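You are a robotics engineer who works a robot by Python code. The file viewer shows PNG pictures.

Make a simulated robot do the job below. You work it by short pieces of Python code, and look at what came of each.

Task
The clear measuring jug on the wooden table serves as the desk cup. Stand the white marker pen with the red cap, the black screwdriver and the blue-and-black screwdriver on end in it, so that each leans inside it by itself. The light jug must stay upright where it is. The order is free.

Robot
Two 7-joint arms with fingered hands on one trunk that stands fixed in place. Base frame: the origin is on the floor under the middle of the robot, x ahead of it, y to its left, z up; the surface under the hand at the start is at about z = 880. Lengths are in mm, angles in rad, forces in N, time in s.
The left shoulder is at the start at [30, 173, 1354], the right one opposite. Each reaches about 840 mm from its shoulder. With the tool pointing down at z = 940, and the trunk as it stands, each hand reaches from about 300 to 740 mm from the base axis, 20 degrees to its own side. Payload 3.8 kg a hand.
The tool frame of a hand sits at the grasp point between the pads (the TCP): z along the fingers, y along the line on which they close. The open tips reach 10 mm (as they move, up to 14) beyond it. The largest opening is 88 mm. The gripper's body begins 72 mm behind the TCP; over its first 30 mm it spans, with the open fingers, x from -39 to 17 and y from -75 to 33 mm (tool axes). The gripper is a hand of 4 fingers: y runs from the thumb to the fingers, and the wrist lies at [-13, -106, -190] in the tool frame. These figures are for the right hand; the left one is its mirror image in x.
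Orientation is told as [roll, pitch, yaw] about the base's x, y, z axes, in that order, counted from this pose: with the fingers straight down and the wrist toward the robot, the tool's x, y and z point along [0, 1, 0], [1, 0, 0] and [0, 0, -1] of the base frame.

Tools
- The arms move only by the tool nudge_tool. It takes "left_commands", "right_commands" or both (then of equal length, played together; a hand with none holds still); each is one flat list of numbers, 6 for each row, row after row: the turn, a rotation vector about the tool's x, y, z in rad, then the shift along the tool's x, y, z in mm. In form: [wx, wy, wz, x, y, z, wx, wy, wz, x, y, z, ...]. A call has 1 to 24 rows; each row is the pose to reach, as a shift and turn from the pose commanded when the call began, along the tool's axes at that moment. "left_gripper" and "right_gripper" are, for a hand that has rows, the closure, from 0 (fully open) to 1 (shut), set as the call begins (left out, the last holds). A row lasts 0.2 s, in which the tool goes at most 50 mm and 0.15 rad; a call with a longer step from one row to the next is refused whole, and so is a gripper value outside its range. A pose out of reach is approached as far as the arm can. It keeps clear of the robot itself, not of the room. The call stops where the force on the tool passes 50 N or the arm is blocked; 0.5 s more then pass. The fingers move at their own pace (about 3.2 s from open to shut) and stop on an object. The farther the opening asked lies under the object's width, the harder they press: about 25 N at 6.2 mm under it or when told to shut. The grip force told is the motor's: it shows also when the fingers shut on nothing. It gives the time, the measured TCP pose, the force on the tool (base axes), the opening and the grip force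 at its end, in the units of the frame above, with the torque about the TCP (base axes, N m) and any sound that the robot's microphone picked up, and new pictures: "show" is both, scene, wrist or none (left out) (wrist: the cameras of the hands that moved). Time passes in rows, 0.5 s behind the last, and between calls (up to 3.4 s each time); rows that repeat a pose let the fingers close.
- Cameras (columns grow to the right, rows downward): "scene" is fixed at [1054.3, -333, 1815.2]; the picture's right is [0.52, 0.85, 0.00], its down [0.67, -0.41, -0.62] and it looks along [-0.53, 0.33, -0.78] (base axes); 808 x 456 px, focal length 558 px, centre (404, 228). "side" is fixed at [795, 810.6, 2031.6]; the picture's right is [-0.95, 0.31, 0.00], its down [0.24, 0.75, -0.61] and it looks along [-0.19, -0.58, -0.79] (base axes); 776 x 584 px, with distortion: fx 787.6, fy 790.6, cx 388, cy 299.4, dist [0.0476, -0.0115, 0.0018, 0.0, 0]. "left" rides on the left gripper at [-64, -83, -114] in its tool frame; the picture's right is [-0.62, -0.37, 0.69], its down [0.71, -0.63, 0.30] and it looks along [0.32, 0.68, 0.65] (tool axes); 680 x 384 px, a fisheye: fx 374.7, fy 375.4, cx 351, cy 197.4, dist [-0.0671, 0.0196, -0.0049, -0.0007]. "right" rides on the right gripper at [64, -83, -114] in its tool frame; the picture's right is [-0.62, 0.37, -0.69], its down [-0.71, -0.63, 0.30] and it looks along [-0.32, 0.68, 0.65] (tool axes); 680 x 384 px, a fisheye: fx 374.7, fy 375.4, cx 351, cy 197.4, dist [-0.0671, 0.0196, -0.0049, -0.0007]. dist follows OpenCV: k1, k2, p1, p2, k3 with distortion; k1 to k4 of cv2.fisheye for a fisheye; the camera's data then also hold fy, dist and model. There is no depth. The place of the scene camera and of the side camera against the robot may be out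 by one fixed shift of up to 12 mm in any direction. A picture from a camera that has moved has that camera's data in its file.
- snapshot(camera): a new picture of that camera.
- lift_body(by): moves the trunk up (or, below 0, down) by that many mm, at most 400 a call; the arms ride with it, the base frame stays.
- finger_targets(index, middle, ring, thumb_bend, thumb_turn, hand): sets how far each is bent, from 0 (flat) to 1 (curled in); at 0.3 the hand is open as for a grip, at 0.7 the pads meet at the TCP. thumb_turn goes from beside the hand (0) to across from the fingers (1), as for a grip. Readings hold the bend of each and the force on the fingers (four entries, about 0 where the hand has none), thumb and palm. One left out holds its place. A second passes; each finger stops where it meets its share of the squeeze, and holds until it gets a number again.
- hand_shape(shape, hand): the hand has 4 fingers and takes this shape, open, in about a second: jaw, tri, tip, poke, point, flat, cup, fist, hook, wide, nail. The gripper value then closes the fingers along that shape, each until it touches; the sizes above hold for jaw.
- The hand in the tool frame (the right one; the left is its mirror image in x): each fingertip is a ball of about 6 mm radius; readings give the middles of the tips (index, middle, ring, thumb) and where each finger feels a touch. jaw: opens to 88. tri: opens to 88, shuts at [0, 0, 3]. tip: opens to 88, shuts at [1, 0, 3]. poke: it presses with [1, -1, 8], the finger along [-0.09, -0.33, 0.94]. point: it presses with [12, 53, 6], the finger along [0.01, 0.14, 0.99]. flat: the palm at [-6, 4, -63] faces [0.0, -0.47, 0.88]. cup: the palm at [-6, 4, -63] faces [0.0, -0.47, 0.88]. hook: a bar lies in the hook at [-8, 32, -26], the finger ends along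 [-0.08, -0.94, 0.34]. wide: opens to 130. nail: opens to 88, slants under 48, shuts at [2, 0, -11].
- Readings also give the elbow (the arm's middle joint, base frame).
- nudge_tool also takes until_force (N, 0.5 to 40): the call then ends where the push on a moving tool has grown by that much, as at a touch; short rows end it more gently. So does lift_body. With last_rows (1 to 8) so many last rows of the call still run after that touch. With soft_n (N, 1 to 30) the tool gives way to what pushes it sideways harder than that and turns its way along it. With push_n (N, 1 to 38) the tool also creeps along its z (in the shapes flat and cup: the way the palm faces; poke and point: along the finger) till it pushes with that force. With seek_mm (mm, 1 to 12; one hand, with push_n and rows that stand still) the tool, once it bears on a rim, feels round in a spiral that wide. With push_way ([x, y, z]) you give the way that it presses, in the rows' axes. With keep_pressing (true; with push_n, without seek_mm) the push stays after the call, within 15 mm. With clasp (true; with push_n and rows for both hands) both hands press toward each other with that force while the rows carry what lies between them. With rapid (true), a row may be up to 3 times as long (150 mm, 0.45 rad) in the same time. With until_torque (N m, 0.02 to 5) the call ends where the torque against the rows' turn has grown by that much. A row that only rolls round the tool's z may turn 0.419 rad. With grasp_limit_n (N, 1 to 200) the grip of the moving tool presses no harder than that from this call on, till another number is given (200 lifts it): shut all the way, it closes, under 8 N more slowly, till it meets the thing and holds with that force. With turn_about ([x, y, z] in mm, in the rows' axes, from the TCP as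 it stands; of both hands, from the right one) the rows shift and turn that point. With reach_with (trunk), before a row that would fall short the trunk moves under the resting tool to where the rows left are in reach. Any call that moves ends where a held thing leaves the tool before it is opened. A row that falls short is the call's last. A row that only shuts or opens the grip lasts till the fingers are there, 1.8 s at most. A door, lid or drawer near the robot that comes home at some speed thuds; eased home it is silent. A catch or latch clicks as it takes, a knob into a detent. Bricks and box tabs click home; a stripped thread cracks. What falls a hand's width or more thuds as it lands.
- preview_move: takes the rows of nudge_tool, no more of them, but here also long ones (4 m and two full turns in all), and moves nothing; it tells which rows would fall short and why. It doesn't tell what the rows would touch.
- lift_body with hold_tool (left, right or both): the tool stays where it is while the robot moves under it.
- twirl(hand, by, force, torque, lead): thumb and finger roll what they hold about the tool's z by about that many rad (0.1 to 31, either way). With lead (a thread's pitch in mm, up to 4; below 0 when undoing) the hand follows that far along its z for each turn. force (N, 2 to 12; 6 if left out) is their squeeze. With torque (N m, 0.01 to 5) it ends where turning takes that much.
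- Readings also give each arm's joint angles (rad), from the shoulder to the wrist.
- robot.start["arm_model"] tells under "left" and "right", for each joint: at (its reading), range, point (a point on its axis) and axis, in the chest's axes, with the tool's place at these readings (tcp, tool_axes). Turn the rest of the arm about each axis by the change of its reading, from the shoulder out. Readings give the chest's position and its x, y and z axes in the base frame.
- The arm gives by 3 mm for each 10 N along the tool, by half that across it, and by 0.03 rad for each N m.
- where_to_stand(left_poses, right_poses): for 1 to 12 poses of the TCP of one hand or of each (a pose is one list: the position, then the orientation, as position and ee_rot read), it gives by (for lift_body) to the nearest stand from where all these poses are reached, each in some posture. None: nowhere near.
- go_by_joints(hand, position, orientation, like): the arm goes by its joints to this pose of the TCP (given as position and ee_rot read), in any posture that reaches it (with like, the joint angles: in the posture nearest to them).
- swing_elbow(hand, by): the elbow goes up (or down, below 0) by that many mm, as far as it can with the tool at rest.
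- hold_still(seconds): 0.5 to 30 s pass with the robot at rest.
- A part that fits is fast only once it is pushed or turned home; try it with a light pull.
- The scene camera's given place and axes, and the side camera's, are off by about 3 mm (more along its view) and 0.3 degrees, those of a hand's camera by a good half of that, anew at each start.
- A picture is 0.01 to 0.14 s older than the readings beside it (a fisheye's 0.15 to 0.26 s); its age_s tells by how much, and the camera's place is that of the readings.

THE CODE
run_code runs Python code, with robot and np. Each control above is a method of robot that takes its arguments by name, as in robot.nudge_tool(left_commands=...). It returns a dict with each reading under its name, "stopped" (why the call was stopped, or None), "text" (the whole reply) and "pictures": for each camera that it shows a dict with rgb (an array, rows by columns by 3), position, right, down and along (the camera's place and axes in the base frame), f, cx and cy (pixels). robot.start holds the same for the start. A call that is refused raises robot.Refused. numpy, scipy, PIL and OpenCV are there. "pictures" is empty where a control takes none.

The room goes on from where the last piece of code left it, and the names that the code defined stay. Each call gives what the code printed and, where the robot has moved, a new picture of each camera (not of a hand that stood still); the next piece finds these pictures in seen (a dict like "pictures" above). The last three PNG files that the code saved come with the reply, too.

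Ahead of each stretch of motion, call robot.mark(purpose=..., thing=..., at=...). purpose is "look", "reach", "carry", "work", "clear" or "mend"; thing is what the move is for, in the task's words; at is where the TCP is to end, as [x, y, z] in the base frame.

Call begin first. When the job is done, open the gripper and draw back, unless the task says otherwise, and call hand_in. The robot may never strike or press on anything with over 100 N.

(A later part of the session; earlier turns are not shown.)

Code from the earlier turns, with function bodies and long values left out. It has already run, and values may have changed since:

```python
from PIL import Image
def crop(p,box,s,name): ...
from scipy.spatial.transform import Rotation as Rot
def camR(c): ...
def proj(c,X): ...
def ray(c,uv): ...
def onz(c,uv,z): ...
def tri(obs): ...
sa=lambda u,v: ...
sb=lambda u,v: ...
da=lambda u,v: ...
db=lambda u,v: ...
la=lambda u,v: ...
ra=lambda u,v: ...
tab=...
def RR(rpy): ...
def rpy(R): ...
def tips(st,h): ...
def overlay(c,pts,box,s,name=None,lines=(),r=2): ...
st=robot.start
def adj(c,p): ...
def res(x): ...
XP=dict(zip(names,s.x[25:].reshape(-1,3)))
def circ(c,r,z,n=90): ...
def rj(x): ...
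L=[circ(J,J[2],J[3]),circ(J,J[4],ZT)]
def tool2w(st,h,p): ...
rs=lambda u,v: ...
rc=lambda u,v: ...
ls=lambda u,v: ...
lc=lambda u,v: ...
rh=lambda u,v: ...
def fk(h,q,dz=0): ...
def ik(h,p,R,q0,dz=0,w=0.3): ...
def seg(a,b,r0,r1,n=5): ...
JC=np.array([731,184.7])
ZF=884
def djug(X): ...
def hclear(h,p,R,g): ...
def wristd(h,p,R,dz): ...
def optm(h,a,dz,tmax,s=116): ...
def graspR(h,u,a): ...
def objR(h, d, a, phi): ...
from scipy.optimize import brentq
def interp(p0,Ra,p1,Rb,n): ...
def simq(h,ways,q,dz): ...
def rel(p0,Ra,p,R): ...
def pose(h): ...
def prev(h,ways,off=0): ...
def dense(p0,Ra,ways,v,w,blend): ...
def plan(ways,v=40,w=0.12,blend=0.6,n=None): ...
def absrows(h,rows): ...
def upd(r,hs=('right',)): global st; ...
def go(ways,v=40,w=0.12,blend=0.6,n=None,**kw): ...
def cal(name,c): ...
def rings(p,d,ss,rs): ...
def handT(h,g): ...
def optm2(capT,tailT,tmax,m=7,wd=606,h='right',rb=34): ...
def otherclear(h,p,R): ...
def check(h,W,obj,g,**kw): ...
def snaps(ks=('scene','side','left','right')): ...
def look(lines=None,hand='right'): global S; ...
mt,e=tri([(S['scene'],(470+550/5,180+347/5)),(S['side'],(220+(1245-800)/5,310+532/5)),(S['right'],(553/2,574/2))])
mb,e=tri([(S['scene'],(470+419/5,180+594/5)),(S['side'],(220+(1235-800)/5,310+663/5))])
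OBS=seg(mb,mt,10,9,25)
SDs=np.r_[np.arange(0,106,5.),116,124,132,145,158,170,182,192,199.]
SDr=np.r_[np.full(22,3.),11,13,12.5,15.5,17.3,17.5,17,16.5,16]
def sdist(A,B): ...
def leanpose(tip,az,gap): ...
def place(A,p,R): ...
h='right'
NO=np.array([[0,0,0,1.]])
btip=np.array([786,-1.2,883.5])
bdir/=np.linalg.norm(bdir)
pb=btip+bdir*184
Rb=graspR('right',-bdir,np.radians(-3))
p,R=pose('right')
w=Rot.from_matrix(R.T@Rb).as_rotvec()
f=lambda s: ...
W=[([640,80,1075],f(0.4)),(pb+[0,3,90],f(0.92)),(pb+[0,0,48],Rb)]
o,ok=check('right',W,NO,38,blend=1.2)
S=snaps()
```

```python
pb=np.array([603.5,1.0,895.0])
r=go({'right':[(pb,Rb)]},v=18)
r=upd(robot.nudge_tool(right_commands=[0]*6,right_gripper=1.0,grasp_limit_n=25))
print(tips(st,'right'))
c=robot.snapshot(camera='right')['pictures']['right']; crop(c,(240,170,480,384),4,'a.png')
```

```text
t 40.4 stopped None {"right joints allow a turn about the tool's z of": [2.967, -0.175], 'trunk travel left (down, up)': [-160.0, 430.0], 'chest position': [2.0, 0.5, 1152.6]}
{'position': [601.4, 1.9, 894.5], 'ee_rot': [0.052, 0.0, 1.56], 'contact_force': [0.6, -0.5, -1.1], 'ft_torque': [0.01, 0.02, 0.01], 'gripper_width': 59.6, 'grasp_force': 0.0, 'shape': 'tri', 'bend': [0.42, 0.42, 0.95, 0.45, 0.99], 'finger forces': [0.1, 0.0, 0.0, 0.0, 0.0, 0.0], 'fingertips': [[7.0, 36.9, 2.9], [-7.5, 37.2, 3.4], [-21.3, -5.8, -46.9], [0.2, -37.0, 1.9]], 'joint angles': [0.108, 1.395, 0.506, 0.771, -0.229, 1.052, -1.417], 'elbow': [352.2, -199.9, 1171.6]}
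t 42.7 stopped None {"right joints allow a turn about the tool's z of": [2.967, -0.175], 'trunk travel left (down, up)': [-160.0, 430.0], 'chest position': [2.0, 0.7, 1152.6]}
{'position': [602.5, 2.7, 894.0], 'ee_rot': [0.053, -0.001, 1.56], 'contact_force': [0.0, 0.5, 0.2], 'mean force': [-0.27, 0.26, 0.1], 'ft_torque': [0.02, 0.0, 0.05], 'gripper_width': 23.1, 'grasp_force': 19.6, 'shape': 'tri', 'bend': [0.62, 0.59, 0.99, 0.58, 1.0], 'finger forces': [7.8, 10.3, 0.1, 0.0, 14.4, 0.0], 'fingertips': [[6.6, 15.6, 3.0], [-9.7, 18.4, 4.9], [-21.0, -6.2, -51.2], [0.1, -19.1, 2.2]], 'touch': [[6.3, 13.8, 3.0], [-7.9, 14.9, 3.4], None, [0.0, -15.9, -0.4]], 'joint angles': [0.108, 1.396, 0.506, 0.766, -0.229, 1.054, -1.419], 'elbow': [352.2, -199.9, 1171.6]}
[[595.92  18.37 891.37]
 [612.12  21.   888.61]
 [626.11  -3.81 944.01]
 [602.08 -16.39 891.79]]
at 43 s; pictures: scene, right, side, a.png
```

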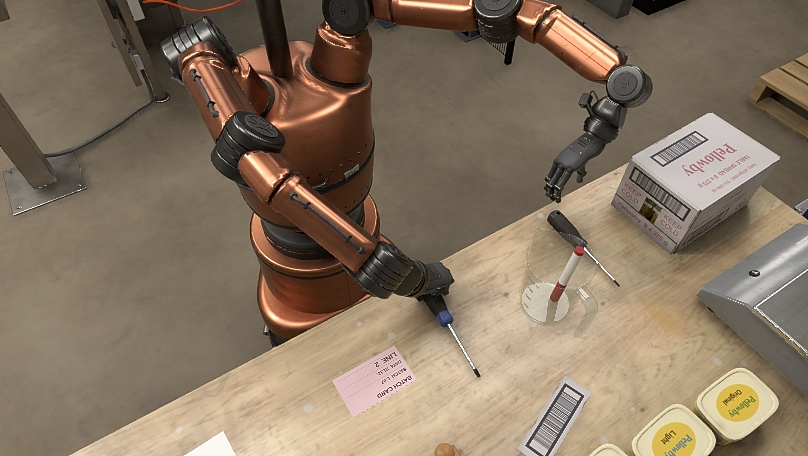

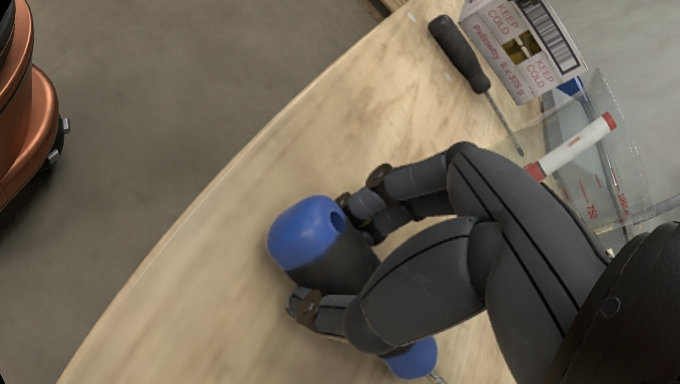

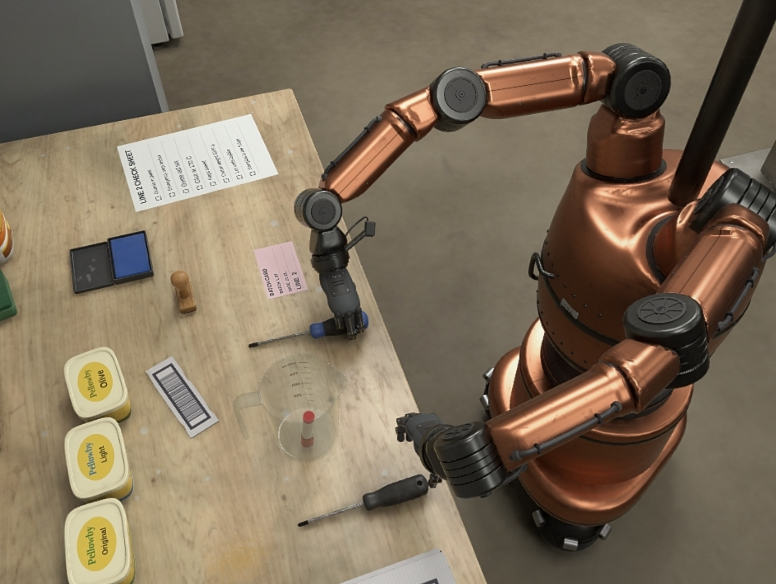

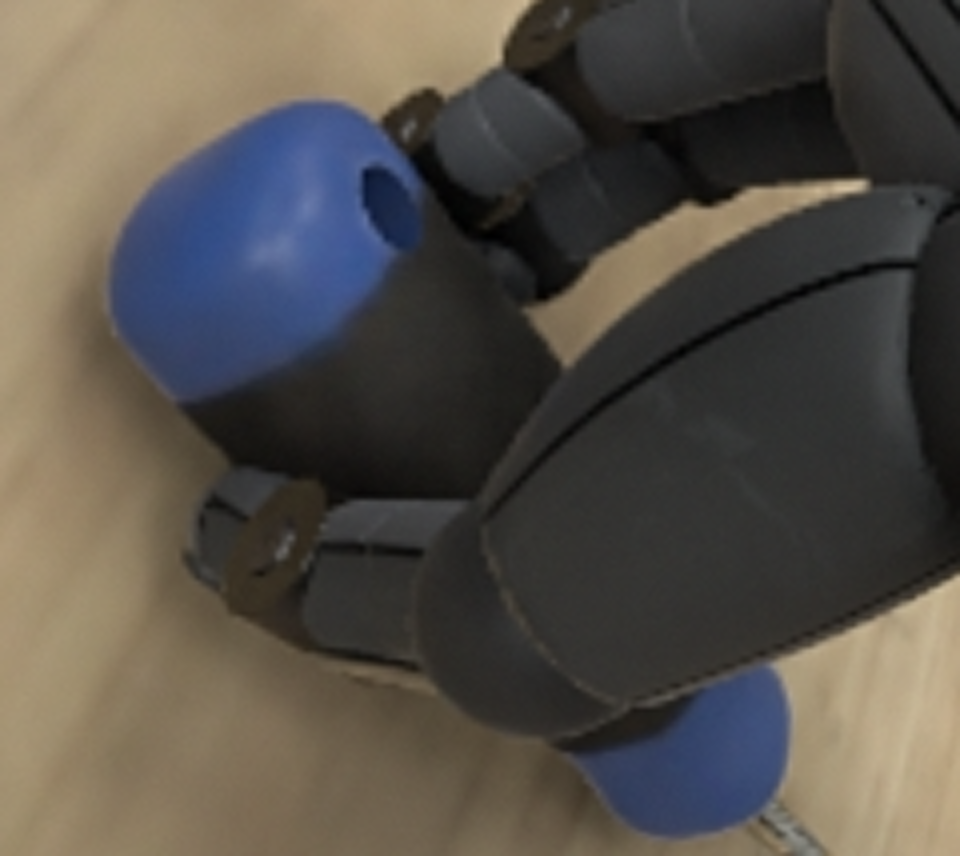

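```python
S=snaps(); p,R=pose('right')
tp,e=tri([(S['scene'],(479.3,377.5)),(S['side'],(248.3,345.5))]); print(tp,e); tipT=R.T@(tp-p); gT=np.array([0,-1,-2.]); print(tipT)
def fixR(h,R,tipT,gT):
    u=(tipT-gT)/np.linalg.norm(tipT-gT); u0=np.array([-1. if h=='right' else 1.,0,0]); ax=np.cross(u,u0)
    return R@Rot.from_rotvec(ax/np.linalg.norm(ax)*np.arccos(u@u0)).as_matrix()
def SDobj(tipT,gT): u=(gT-tipT)/np.linalg.norm(tipT-gT); return np.c_[tipT+SDs[:,None]*u,SDr]
A=np.radians(133); tipF=np.r_[JC-24*np.array([np.cos(A),np.sin(A)]),ZF]; dF,t=leanpose(tipF,A,1)
RF=fixR('right',objR('right',dF,0,np.radians(-15)),tipT,gT); pF=tipF-RF@tipT; print(pF,rpy(RF),wristd('right',pF,RF,-200),hclear('right',pF,RF,30).min())
robot.mark(purpose='carry',thing='blue-and-black screwdriver',at=[float(x) for x in pF])
w=Rot.from_matrix(R.T@RF).as_rotvec(); print(np.linalg.norm(w)); R1=R@Rot.from_rotvec(w*0.15).as_matrix()
p1=p+[4,0,0]; p1[2]=tp[2]+22-(R1@tipT)[2]
W=[(p+[0,0,12],R),(p1,R1)]
o,ok=check('right',W,SDobj(tipT,gT),19,v=18,w=0.09); assert ok and o[:,2].min()>0
r=go({'right':W},v=18,w=0.09)
c=robot.snapshot(camera='right')['pictures']['right']; crop(c,(240,170,480,384),4,'a.png')
```

```text
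[786.7  -13.03 885.37] [0.17 0.17]
[-184.55  -13.75   -1.16]
[ 699.28  221.96 1054.1 ] [ 1.32 -0.4  -0.16] 586.4500624453734 10.605099967412858
1.8473045877854777
rows 6 hand-jug, obj-jug, obj-table, other hand [120.21 136.58   1.72 234.28] wrist 602.0 step 11.0 0.084
every row is in reach
t 44.3 stopped None {"right joints allow a turn about the tool's z of": [2.793, -0.175], 'trunk travel left (down, up)': [-160.0, 430.0], 'chest position': [2.1, 0.5, 1152.6]}
{'position': [606.5, 2.7, 939.2], 'ee_rot': [0.158, -0.185, 1.363], 'contact_force': [-0.5, -0.4, -0.2], 'ft_torque': [0.03, 0.05, -0.02], 'gripper_width': 21.4, 'grasp_force': 24.6, 'shape': 'tri', 'bend': [0.62, 0.59, 1.0, 0.58, 1.0], 'finger forces': [11.0, 13.5, 0.0, 0.1, 20.4, 0.0], 'fingertips': [[6.6, 15.6, 3.0], [-8.0, 18.1, 3.8], [-21.5, -4.1, -55.5], [0.6, -18.2, 1.9]], 'touch': [[8.3, 13.2, 1.6], [-8.0, 16.2, 2.6], None, [0.5, -16.2, -0.1]], 'joint angles': [0.209, 1.318, 0.595, 0.874, -0.096, 0.991, -1.319], 'elbow': [346.6, -236.3, 1185.6]}
at 44 s; pictures: scene, right, side, a.png
```

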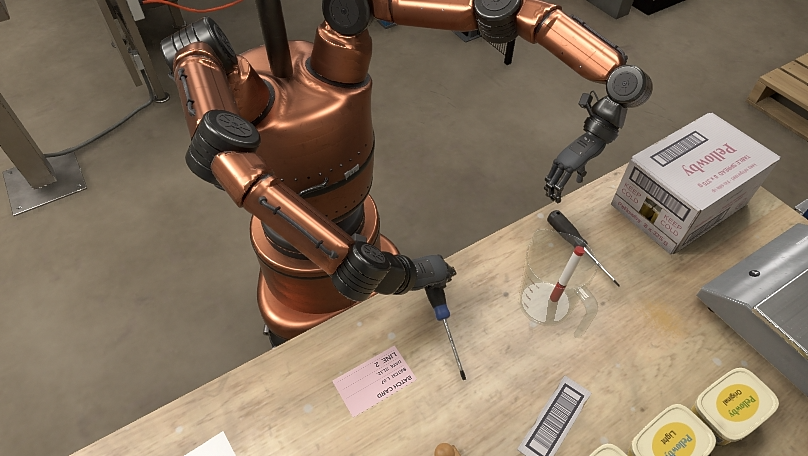

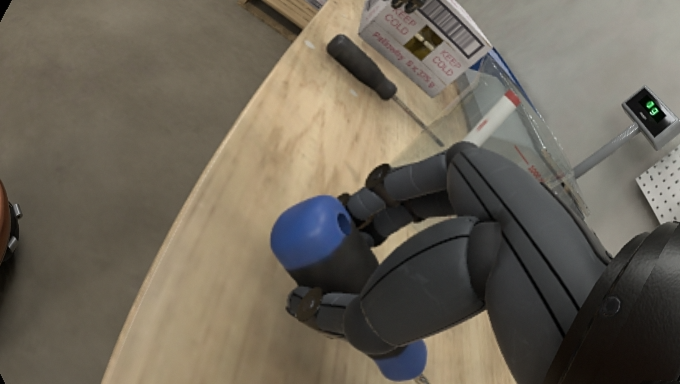

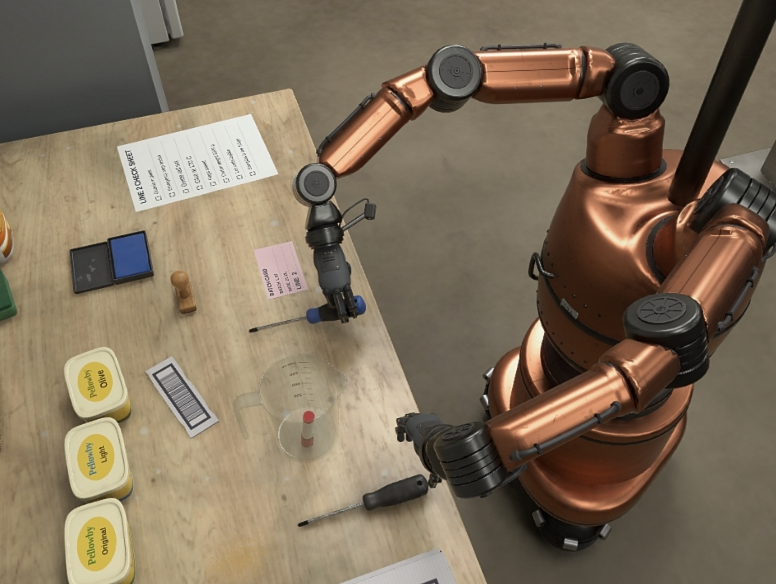

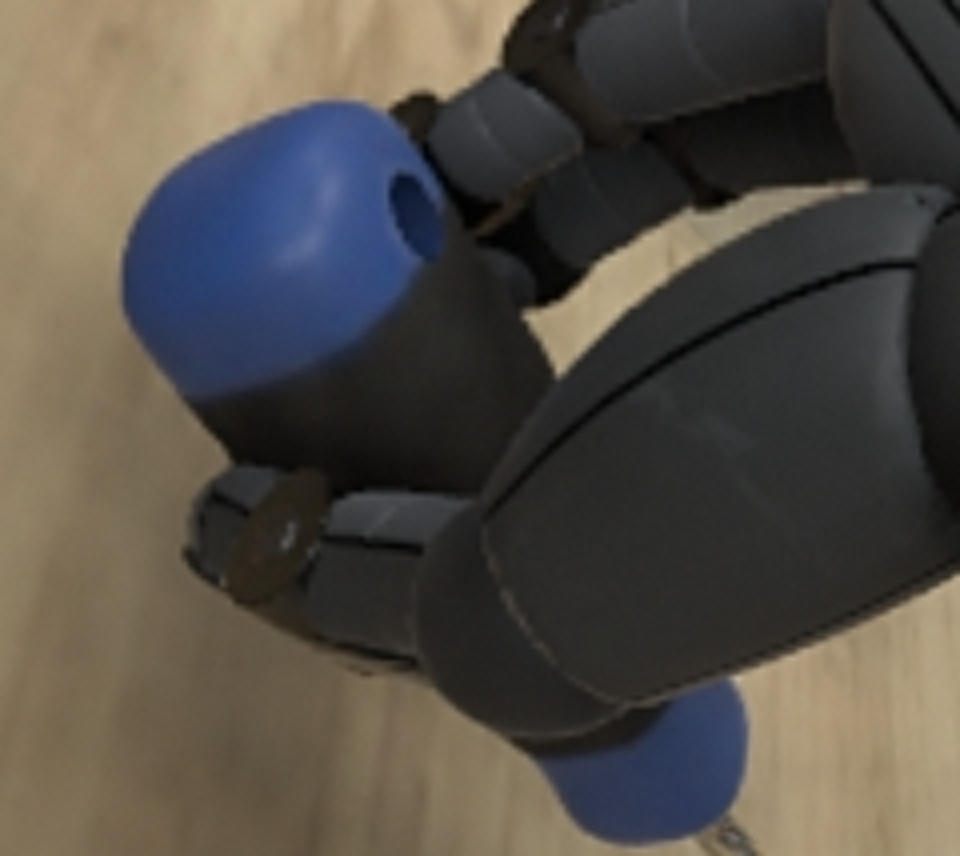

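```python
S=snaps(); p,R=pose('right')
tp,e=tri([(S['scene'],(465.3,380.3)),(S['side'],(249.3,330.7))]); print(tp,e); print(R.T@(tp-p),tipT)
a=overlay(S['scene'],[tp],(420,300,500,400),8); b=overlay(S['side'],[tp],(235,280,315,380),8)
Image.fromarray(np.concatenate([a,b],1)).save('a.png')
```

```text
[779.29 -38.84 891.67] [0.77 0.77]
[-182.64  -13.66   17.28] [-184.55  -13.75   -1.16]
at 44 s; pictures: a.png
```

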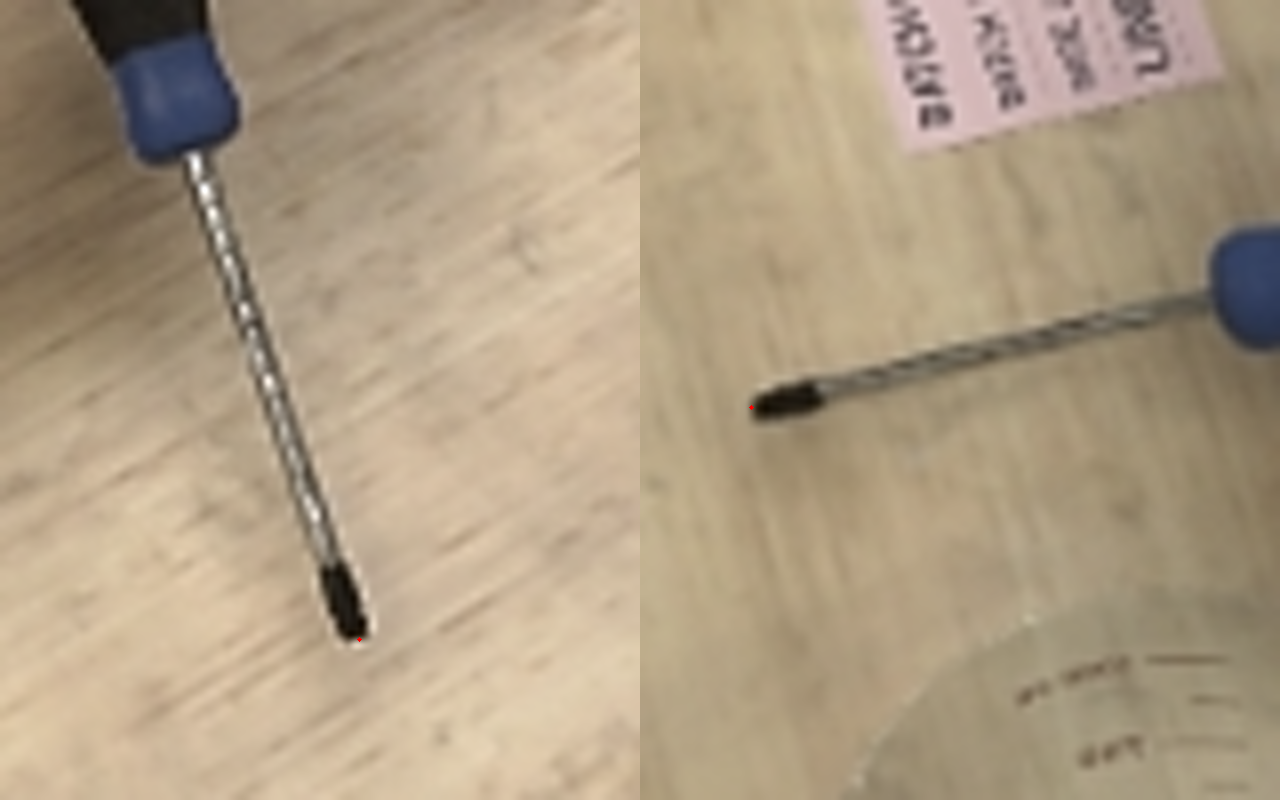

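```python
tipT=R.T@(tp-p)
RF=fixR('right',objR('right',dF,0,np.radians(-15)),tipT,gT)
w=Rot.from_matrix(R.T@RF).as_rotvec(); W=[]
for s in np.linspace(0,1,13)[1:]:
    Rs=R@Rot.from_rotvec(w*s).as_matrix(); q=p+np.array([45*s**1.5,45*s**2,0]); q[2]=tp[2]+30*s+30*s**3-(Rs@tipT)[2]; W.append((q,Rs))
o,ok=check('right',W,SDobj(tipT,gT),19,v=35,w=0.125,blend=0.3); assert ok and o[:,:4].min()>5
r=go({'right':W},v=35,w=0.125,blend=0.3)
S=snaps(); p,R=pose('right'); crop(S['right'],(240,170,480,384),4,'b.png')
tp=p+R@tipT; print(tp,proj(S['scene'],tp),proj(S['side'],tp))
```

```text
rows 15 hand-jug, obj-jug, obj-table, other hand [114.33 102.96   9.32 230.62] wrist 590.0 step 17.0 0.118
every row is in reach
t 47.8 stopped None {"right joints allow a turn about the tool's z of": [2.269, -1.571], 'trunk travel left (down, up)': [-160.0, 430.0], 'chest position': [2.1, 0.6, 1152.6]}
{'position': [652.1, 48.3, 1121.1], 'ee_rot': [1.223, -0.396, -0.162], 'contact_force': [-0.6, 0.2, -1.9], 'ft_torque': [0.03, -0.01, -0.04], 'gripper_width': 21.3, 'grasp_force': 25.2, 'shape': 'tri', 'bend': [0.63, 0.59, 1.0, 0.57, 1.0], 'finger forces': [11.5, 13.8, 0.0, 0.0, 20.9, 0.1], 'fingertips': [[6.6, 15.6, 3.0], [-8.8, 18.1, 4.0], [-21.5, -4.1, -55.5], [0.3, -18.5, 2.4]], 'touch': [[8.1, 13.5, 2.0], [-8.9, 16.2, 3.0], None, [-0.6, -15.6, -1.8]], 'joint angles': [0.67, 1.583, 1.456, 1.621, 0.4, -0.321, -1.162], 'elbow': [302.4, -336.3, 1085.3]}
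[699.85  -6.12 951.99] [[456.53 319.21]] [[294.06 313.53]]
at 48 s; pictures: scene, right, side, b.png
```

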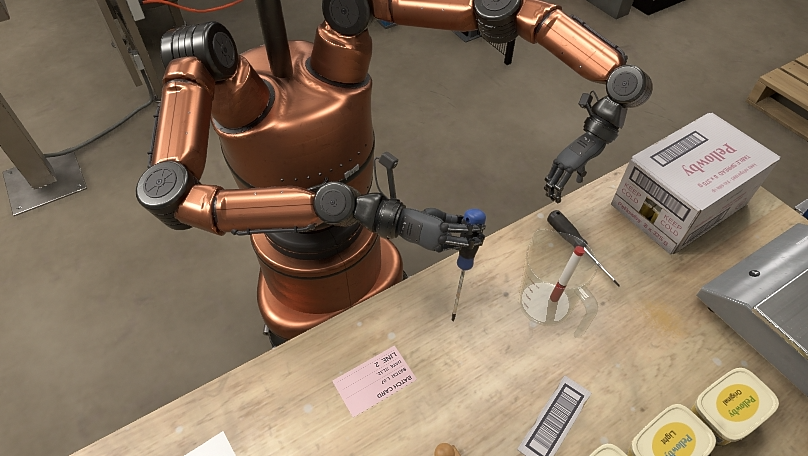

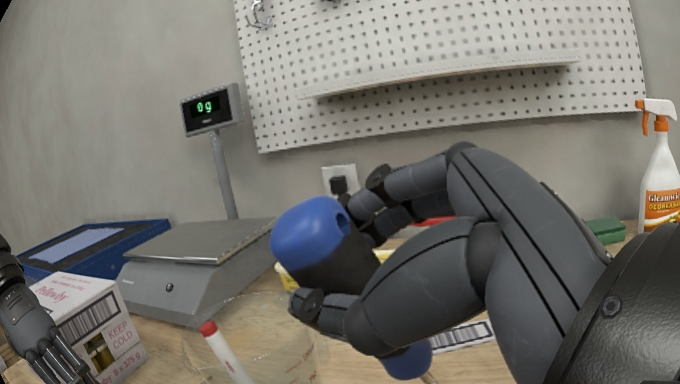

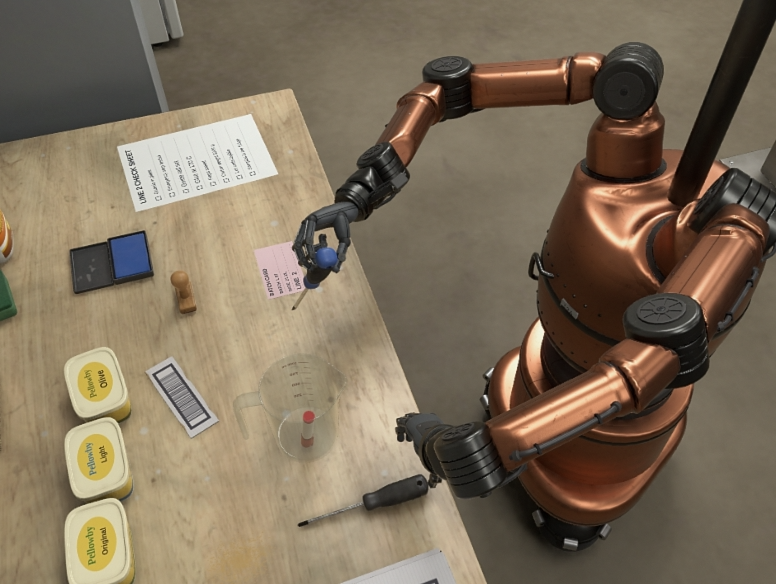

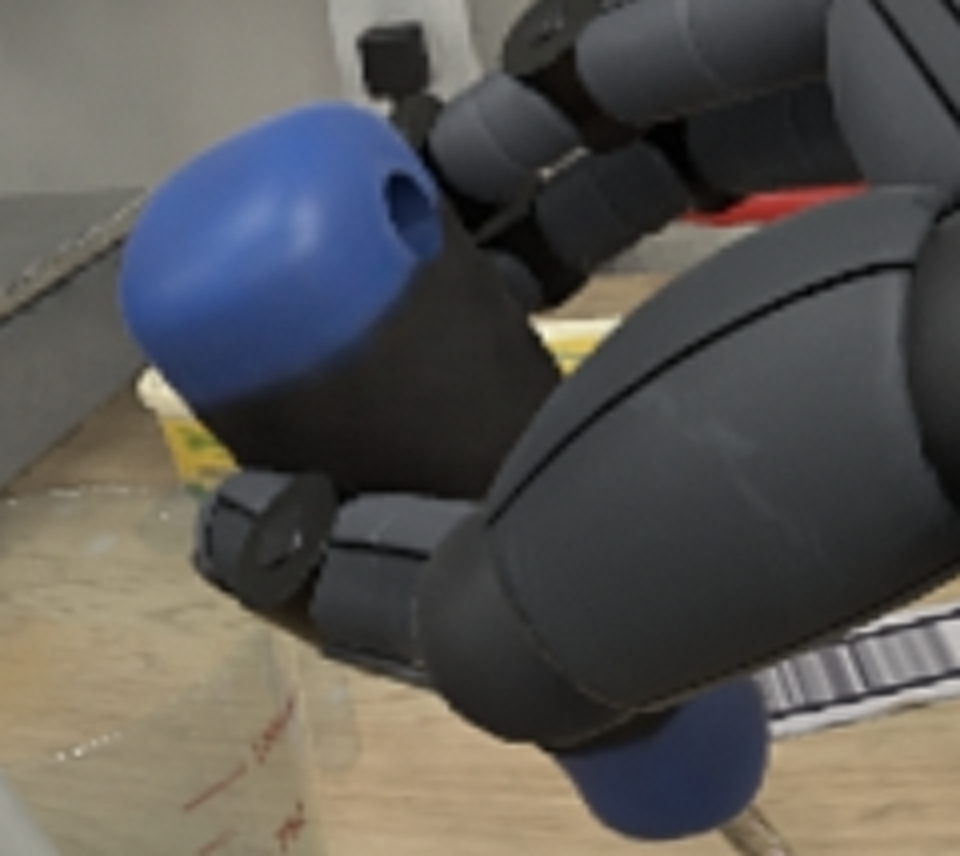

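```python
tp,e=tri([(S['scene'],(453,321.3)),(S['side'],(293,310))]); print(tp,e); tipT=R.T@(tp-p); print(tipT)
d4,t=leanpose(tipF,A,4)
RF=fixR('right',objR('right',d4,0,np.radians(-15)),tipT,gT); pF=tipF-RF@tipT; print(pF,hclear('right',pF,RF,30).min())
W=[(pF+[-35,-125,180],RF),(pF+[-2,0,188],RF),(pF+[0,0,20],RF)]
kw=dict(v=32,blend=1.0)
o,ok=check('right',W,SDobj(tipT,gT),19,**kw); print(o[:,1]); assert ok and o[:,:4].min()>8
r=go({'right':W},**kw)
p,R=pose('right'); look(L+rings(p+R@tipT,R@(gT-tipT),SDs[::3],SDr[::3])); print(p+R@tipT)
```

```text
[699.94 -13.76 952.22] [0.12 0.12]
[-185.48  -12.34   10.3 ]
[ 701.14  219.97 1056.43] 13.524450205913002
rows 16 hand-jug, obj-jug, obj-table, other hand [33.86 13.4  20.8  81.1 ] wrist 579.0 step 30.0 0.013
every row is in reach
[103.81 104.75 101.41  93.69  81.26  63.87  45.84  36.79  37.45  34.01  30.15  28.28  25.88  23.43  18.38  13.4 ]
t 51.5 stopped None {"right joints allow a turn about the tool's z of": [1.396, -0.698], 'trunk travel left (down, up)': [-160.0, 430.0], 'chest position': [-0.5, 0.7, 1153.1]}
{'position': [698.8, 220.5, 1074.8], 'ee_rot': [1.275, -0.375, -0.172], 'contact_force': [0.2, -0.4, -0.1], 'ft_torque': [-0.03, -0.03, 0.02], 'gripper_width': 20.8, 'grasp_force': 24.7, 'shape': 'tri', 'bend': [0.64, 0.6, 1.0, 0.57, 1.0], 'finger forces': [14.7, 14.5, 0.0, 0.0, 21.1, 0.0], 'fingertips': [[7.1, 13.8, 3.0], [-8.6, 17.9, 3.1], [-21.5, -4.1, -55.5], [1.3, -19.2, 2.7]], 'touch': [[7.2, 11.7, 1.9], [-7.9, 14.6, 1.9], None, [0.5, -15.8, -1.1]], 'joint angles': [0.154, 1.89, 1.604, 1.004, 0.103, -0.209, -1.103], 'elbow': [340.5, -150.3, 1053.6]}
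[745.02 167.59 902.39]
at 51 s; pictures: scene, right, side, a.png, b.png
```

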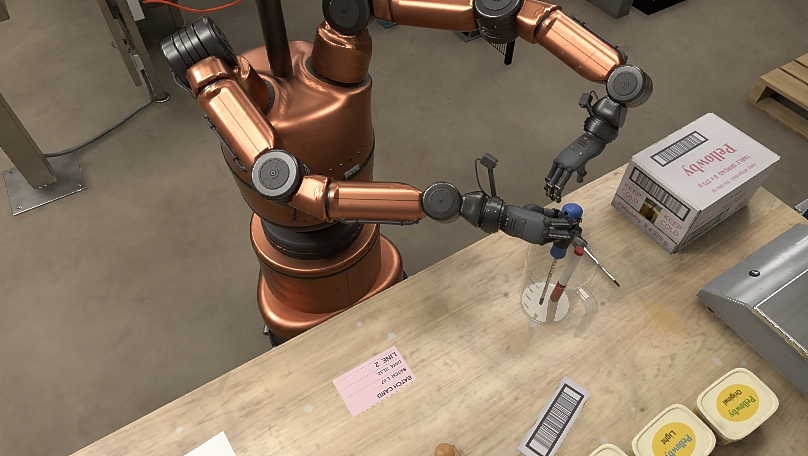

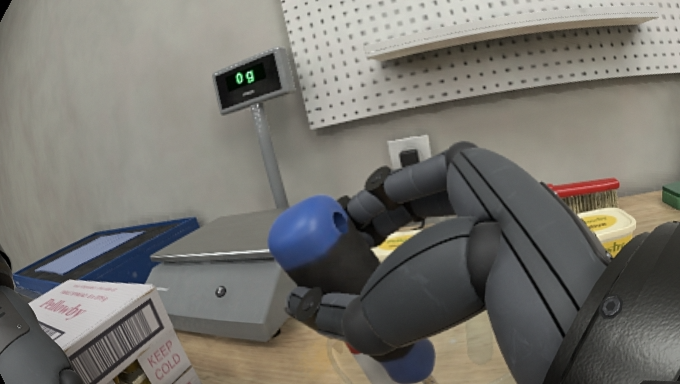

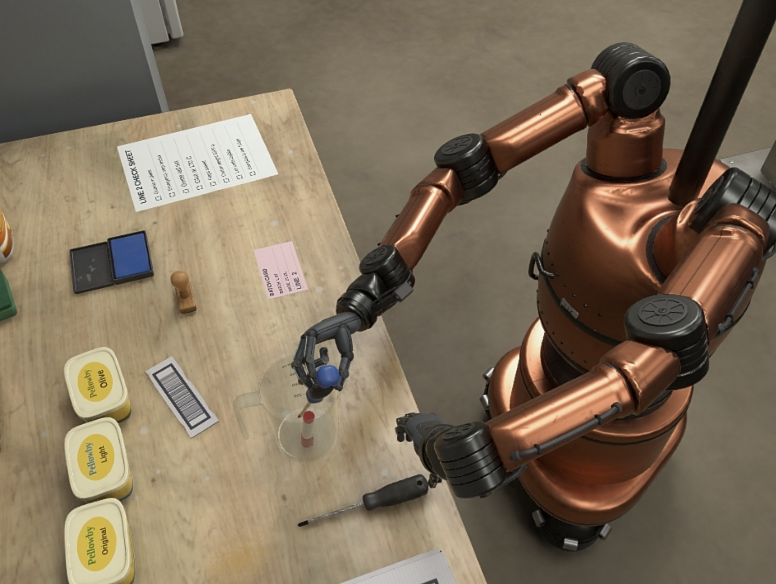

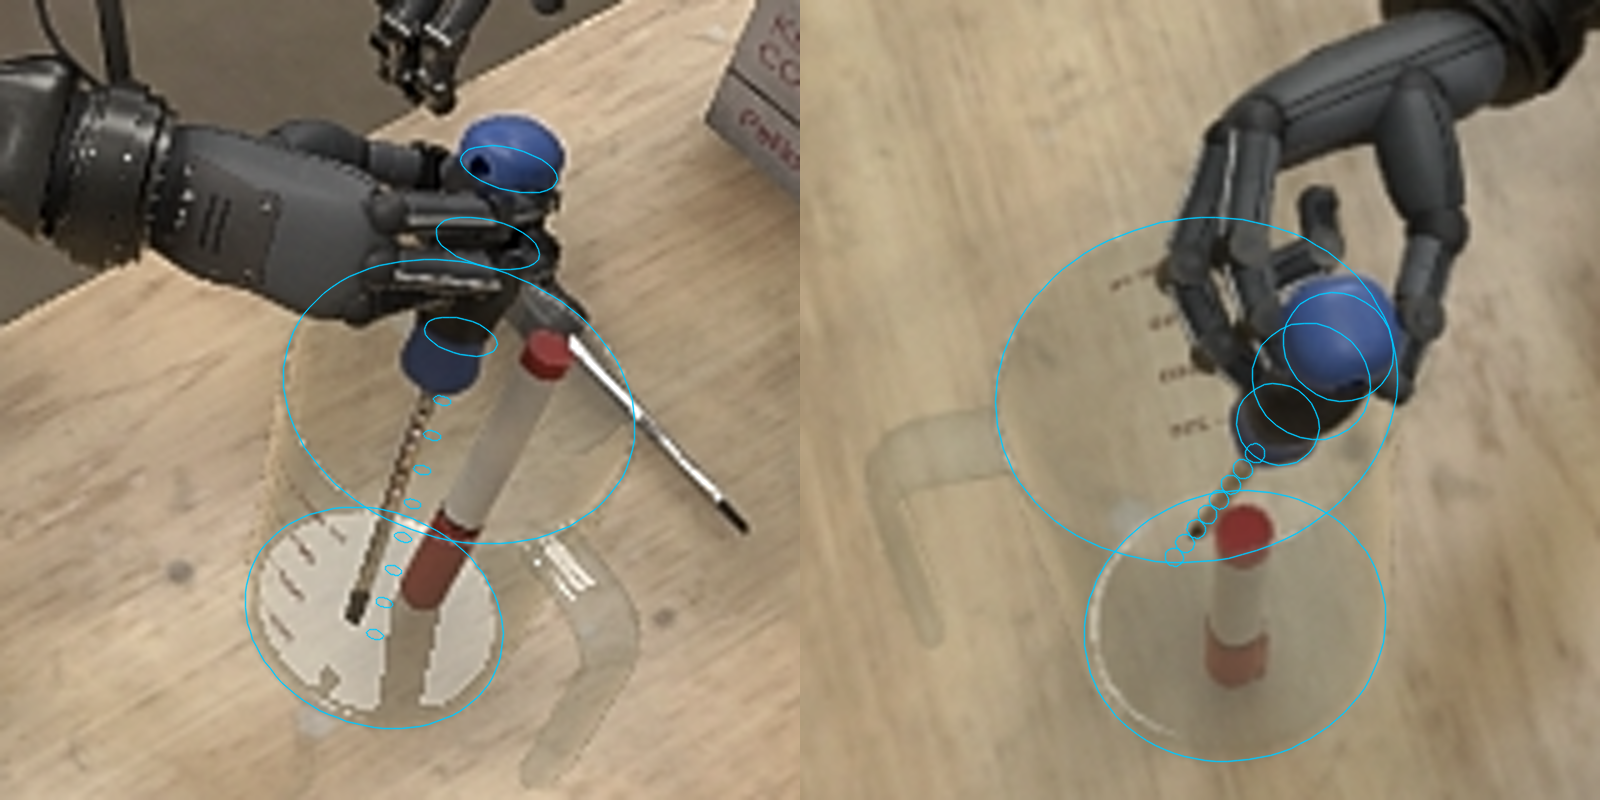

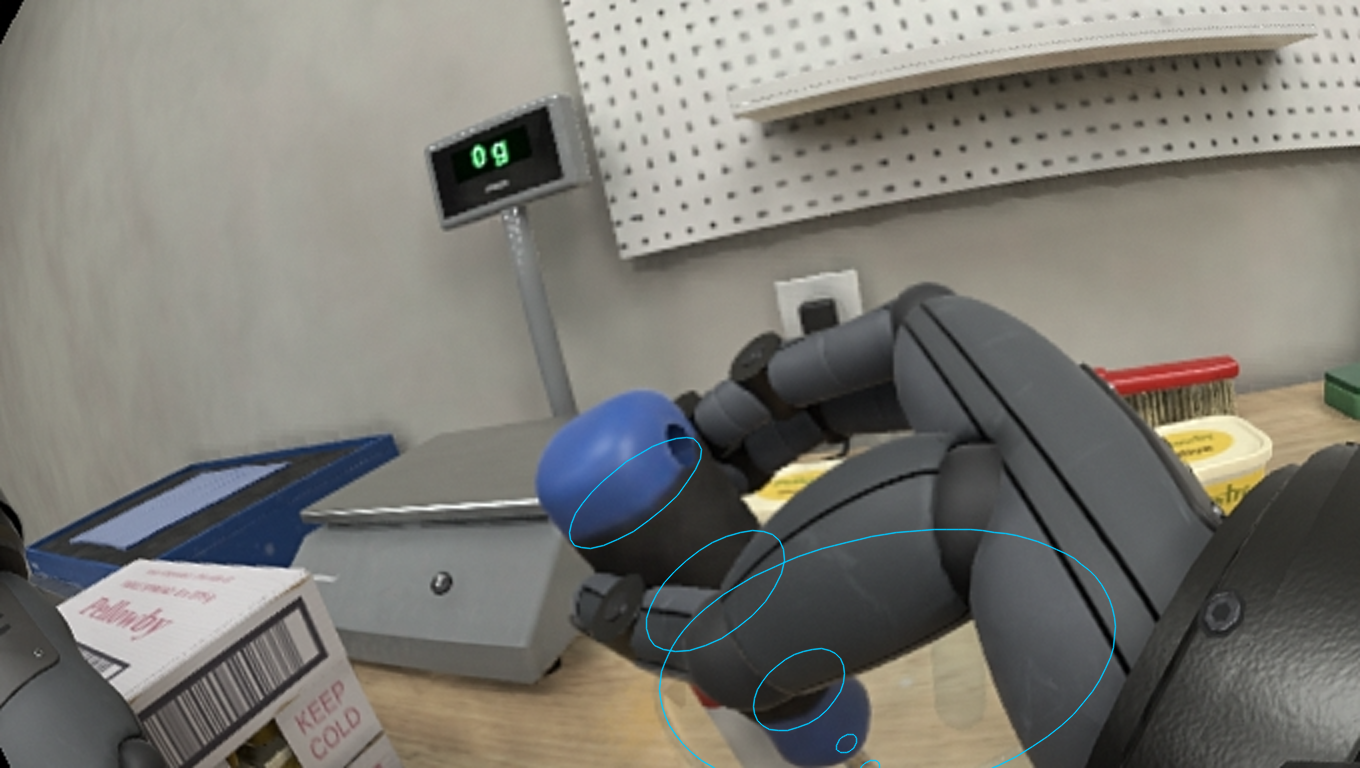

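```python
sc=lambda u,v:(S['scene'],(470+u/5,180+v/5)); sd=lambda u,v:(S['side'],(220+(u-800)/5,310+v/5))
tp,e=tri([sc(353,623),sd(1193,536)]); print(tp,e); tipT=R.T@(tp-p)
en,e=tri([sc(516,137),sd(1348,318),(S['right'],(588/2,443/2))]); print(en,e,np.linalg.norm(en-tp)); enT=R.T@(en-p)
gT=tipT+(enT-tipT)*185/np.linalg.norm(enT-tipT); print(tipT,enT,gT)
A=np.radians(131); tipF=np.r_[JC-24*np.array([np.cos(A),np.sin(A)]),ZF-1]
d4,t=leanpose(tipF,A,1.5)
def aim(R,d):
    u=R@(tipT-gT); u/=np.linalg.norm(u); ax=np.cross(u,d); return Rot.from_rotvec(ax/np.linalg.norm(ax)*np.arccos(u@d)).as_matrix()@R
RF=aim(R,d4); pF=tipF-RF@tipT; print(pF,hclear('right',pF,RF,20).min(),hclear('right',pF,RF,30).min(),sdist(place(SDobj(tipT,gT),pF,RF),OBS))
r=go({'right':[(pF+[0,0,6],RF),(pF+[0,0,-1],RF)]},v=4,w=0.02,until_force=2)
p,R=pose('right'); look(L+rings(p+R@tipT,R@(gT-tipT),SDs[::3],SDr[::3])); print(p+R@tipT)
```

```text
[737.52 162.91 904.09] [0.01 0.01]
[ 690.24  224.45 1099.61] [0.94 1.97 2.21] 210.35191766825193
[-183.37  -17.86    3.49] [25.98  0.61 -5.38] [ 0.75 -1.62 -4.31]
[ 702.61  224.15 1052.39] 9.692380153264665 10.100400948048637 4.86819028730087
t 53.6 stopped None {"right joints allow a turn about the tool's z of": [1.396, -0.524], 'trunk travel left (down, up)': [-160.0, 430.0], 'chest position': [-0.8, 0.7, 1153.1]}
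{'position': [702.2, 225.1, 1052.2], 'ee_rot': [1.273, -0.4, -0.16], 'contact_force': [-1.3, 0.7, 0.8], 'ft_torque': [0.02, -0.05, 0.05], 'gripper_width': 21.0, 'grasp_force': 25.0, 'shape': 'tri', 'bend': [0.64, 0.6, 1.0, 0.6, 1.0], 'finger forces': [15.7, 16.6, 0.1, 0.1, 21.3, 0.0], 'fingertips': [[6.1, 12.6, 2.8], [-7.2, 17.7, 3.1], [-21.5, -4.1, -55.5], [-1.1, -19.5, 1.5]], 'touch': [[5.3, 11.9, 2.0], [-7.0, 15.5, 2.2], None, [-0.9, -16.2, -0.3]], 'joint angles': [0.122, 1.95, 1.66, 0.909, 0.023, -0.122, -1.121], 'elbow': [332.5, -136.0, 1044.4]}
[745.71 166.96 882.84]
at 54 s; pictures: scene, right, side, a.png, b.png
```

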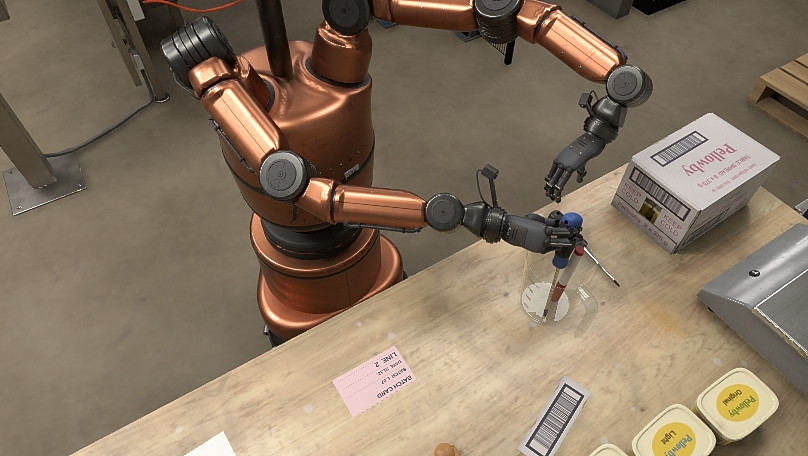

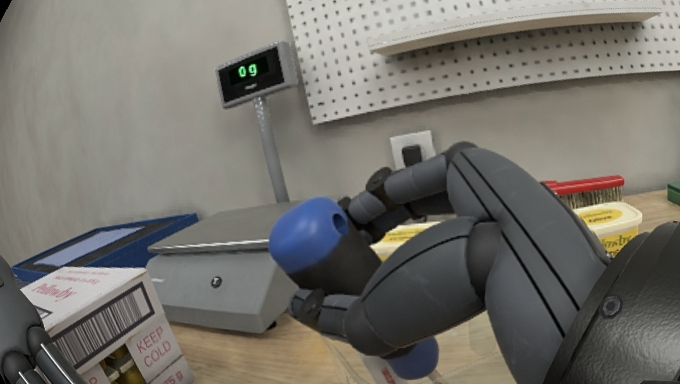

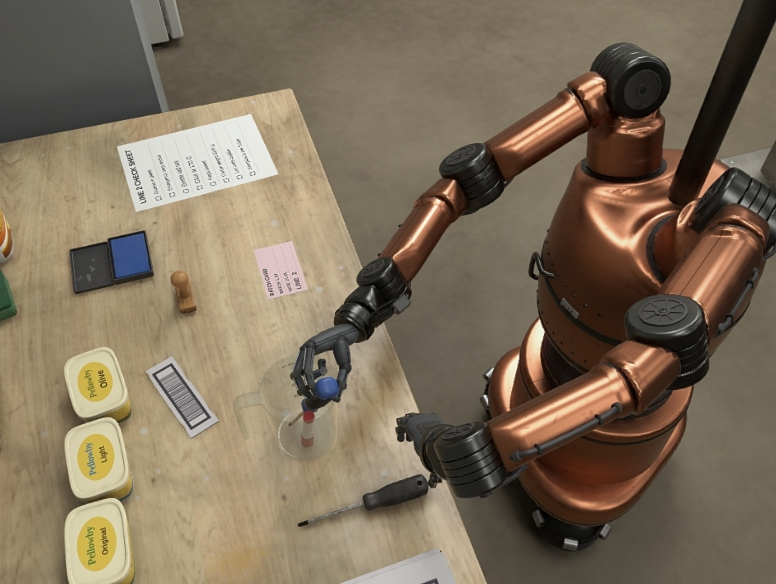

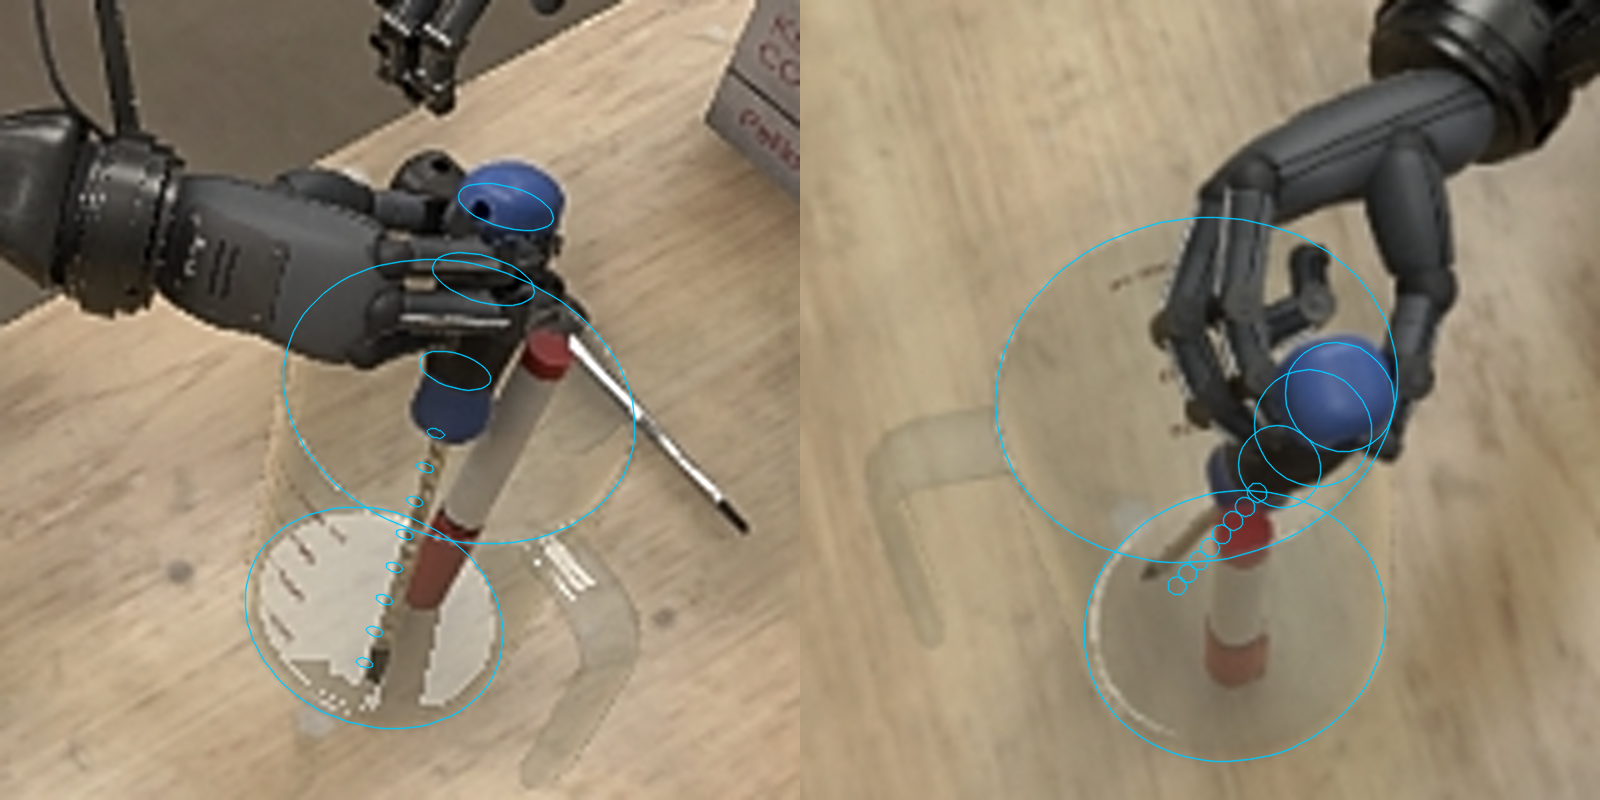

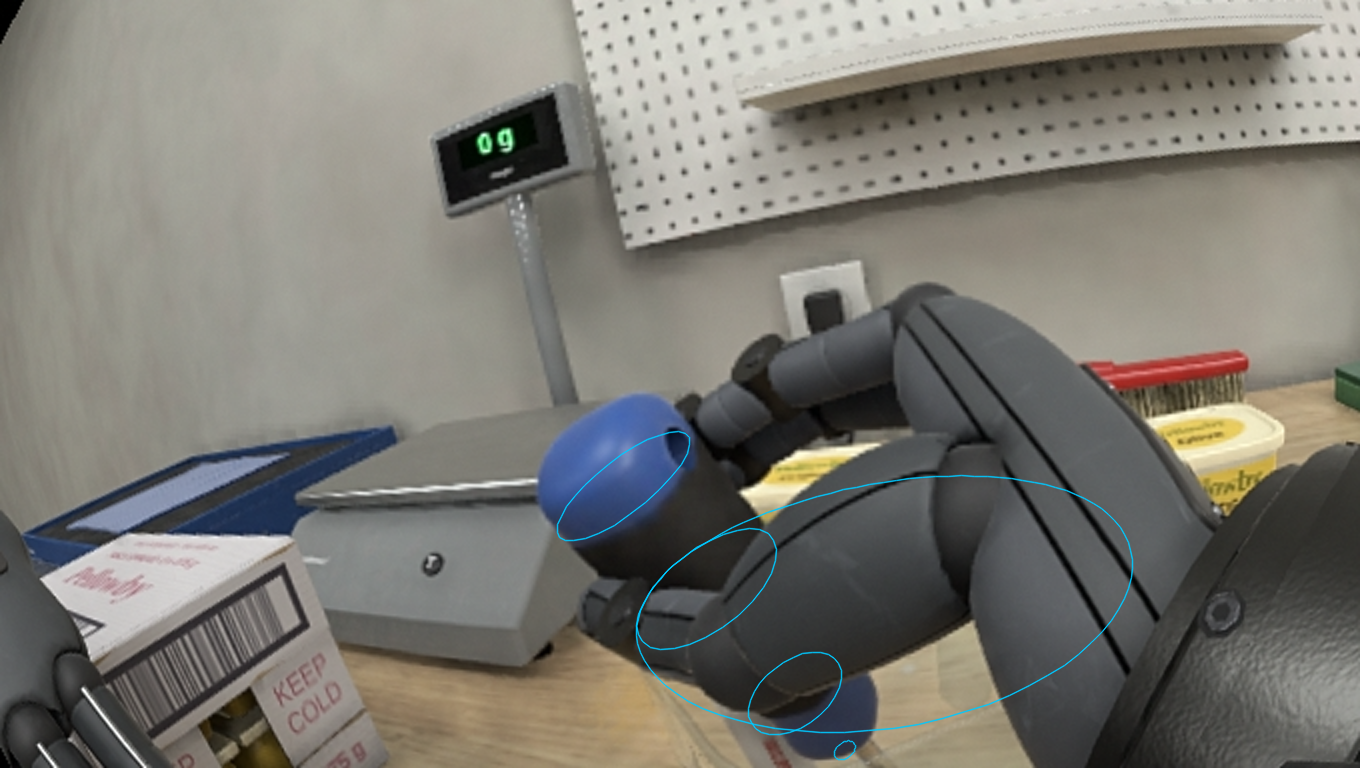

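```python
print(tri([sc(372,684),sd(1143,580)]))
robot.mark(purpose='clear',thing='blue-and-black screwdriver',at=[560,-170,1120])
r=upd(robot.nudge_tool(right_commands=[0]*6,right_gripper=0.40))
look()
```

```text
(array([755.31, 162.39, 884.83]), array([0.57, 0.57]))
t 55.1 stopped None {"right joints allow a turn about the tool's z of": [1.396, -0.524], 'trunk travel left (down, up)': [-160.0, 430.0], 'chest position': [-0.5, 0.7, 1153.0]}
{'position': [704.0, 224.3, 1052.0], 'ee_rot': [1.272, -0.401, -0.163], 'contact_force': [-0.3, 0.1, 0.4], 'mean force': [-0.24, 0.39, 0.16], 'ft_torque': [0.02, 0.01, 0.02], 'gripper_width': 55.1, 'grasp_force': 0.1, 'shape': 'tri', 'bend': [0.43, 0.44, 0.95, 0.47, 1.0], 'finger forces': [0.0, 0.0, 0.1, 0.0, 0.1, 0.0], 'fingertips': [[8.1, 36.2, 3.2], [-7.0, 35.2, 3.1], [-21.3, -6.2, -47.3], [-0.4, -34.6, 1.6]], 'joint angles': [0.124, 1.948, 1.66, 0.909, 0.023, -0.124, -1.121], 'elbow': [332.5, -136.0, 1044.4]}
at 55 s; pictures: scene, right, side, a.png, b.png
```

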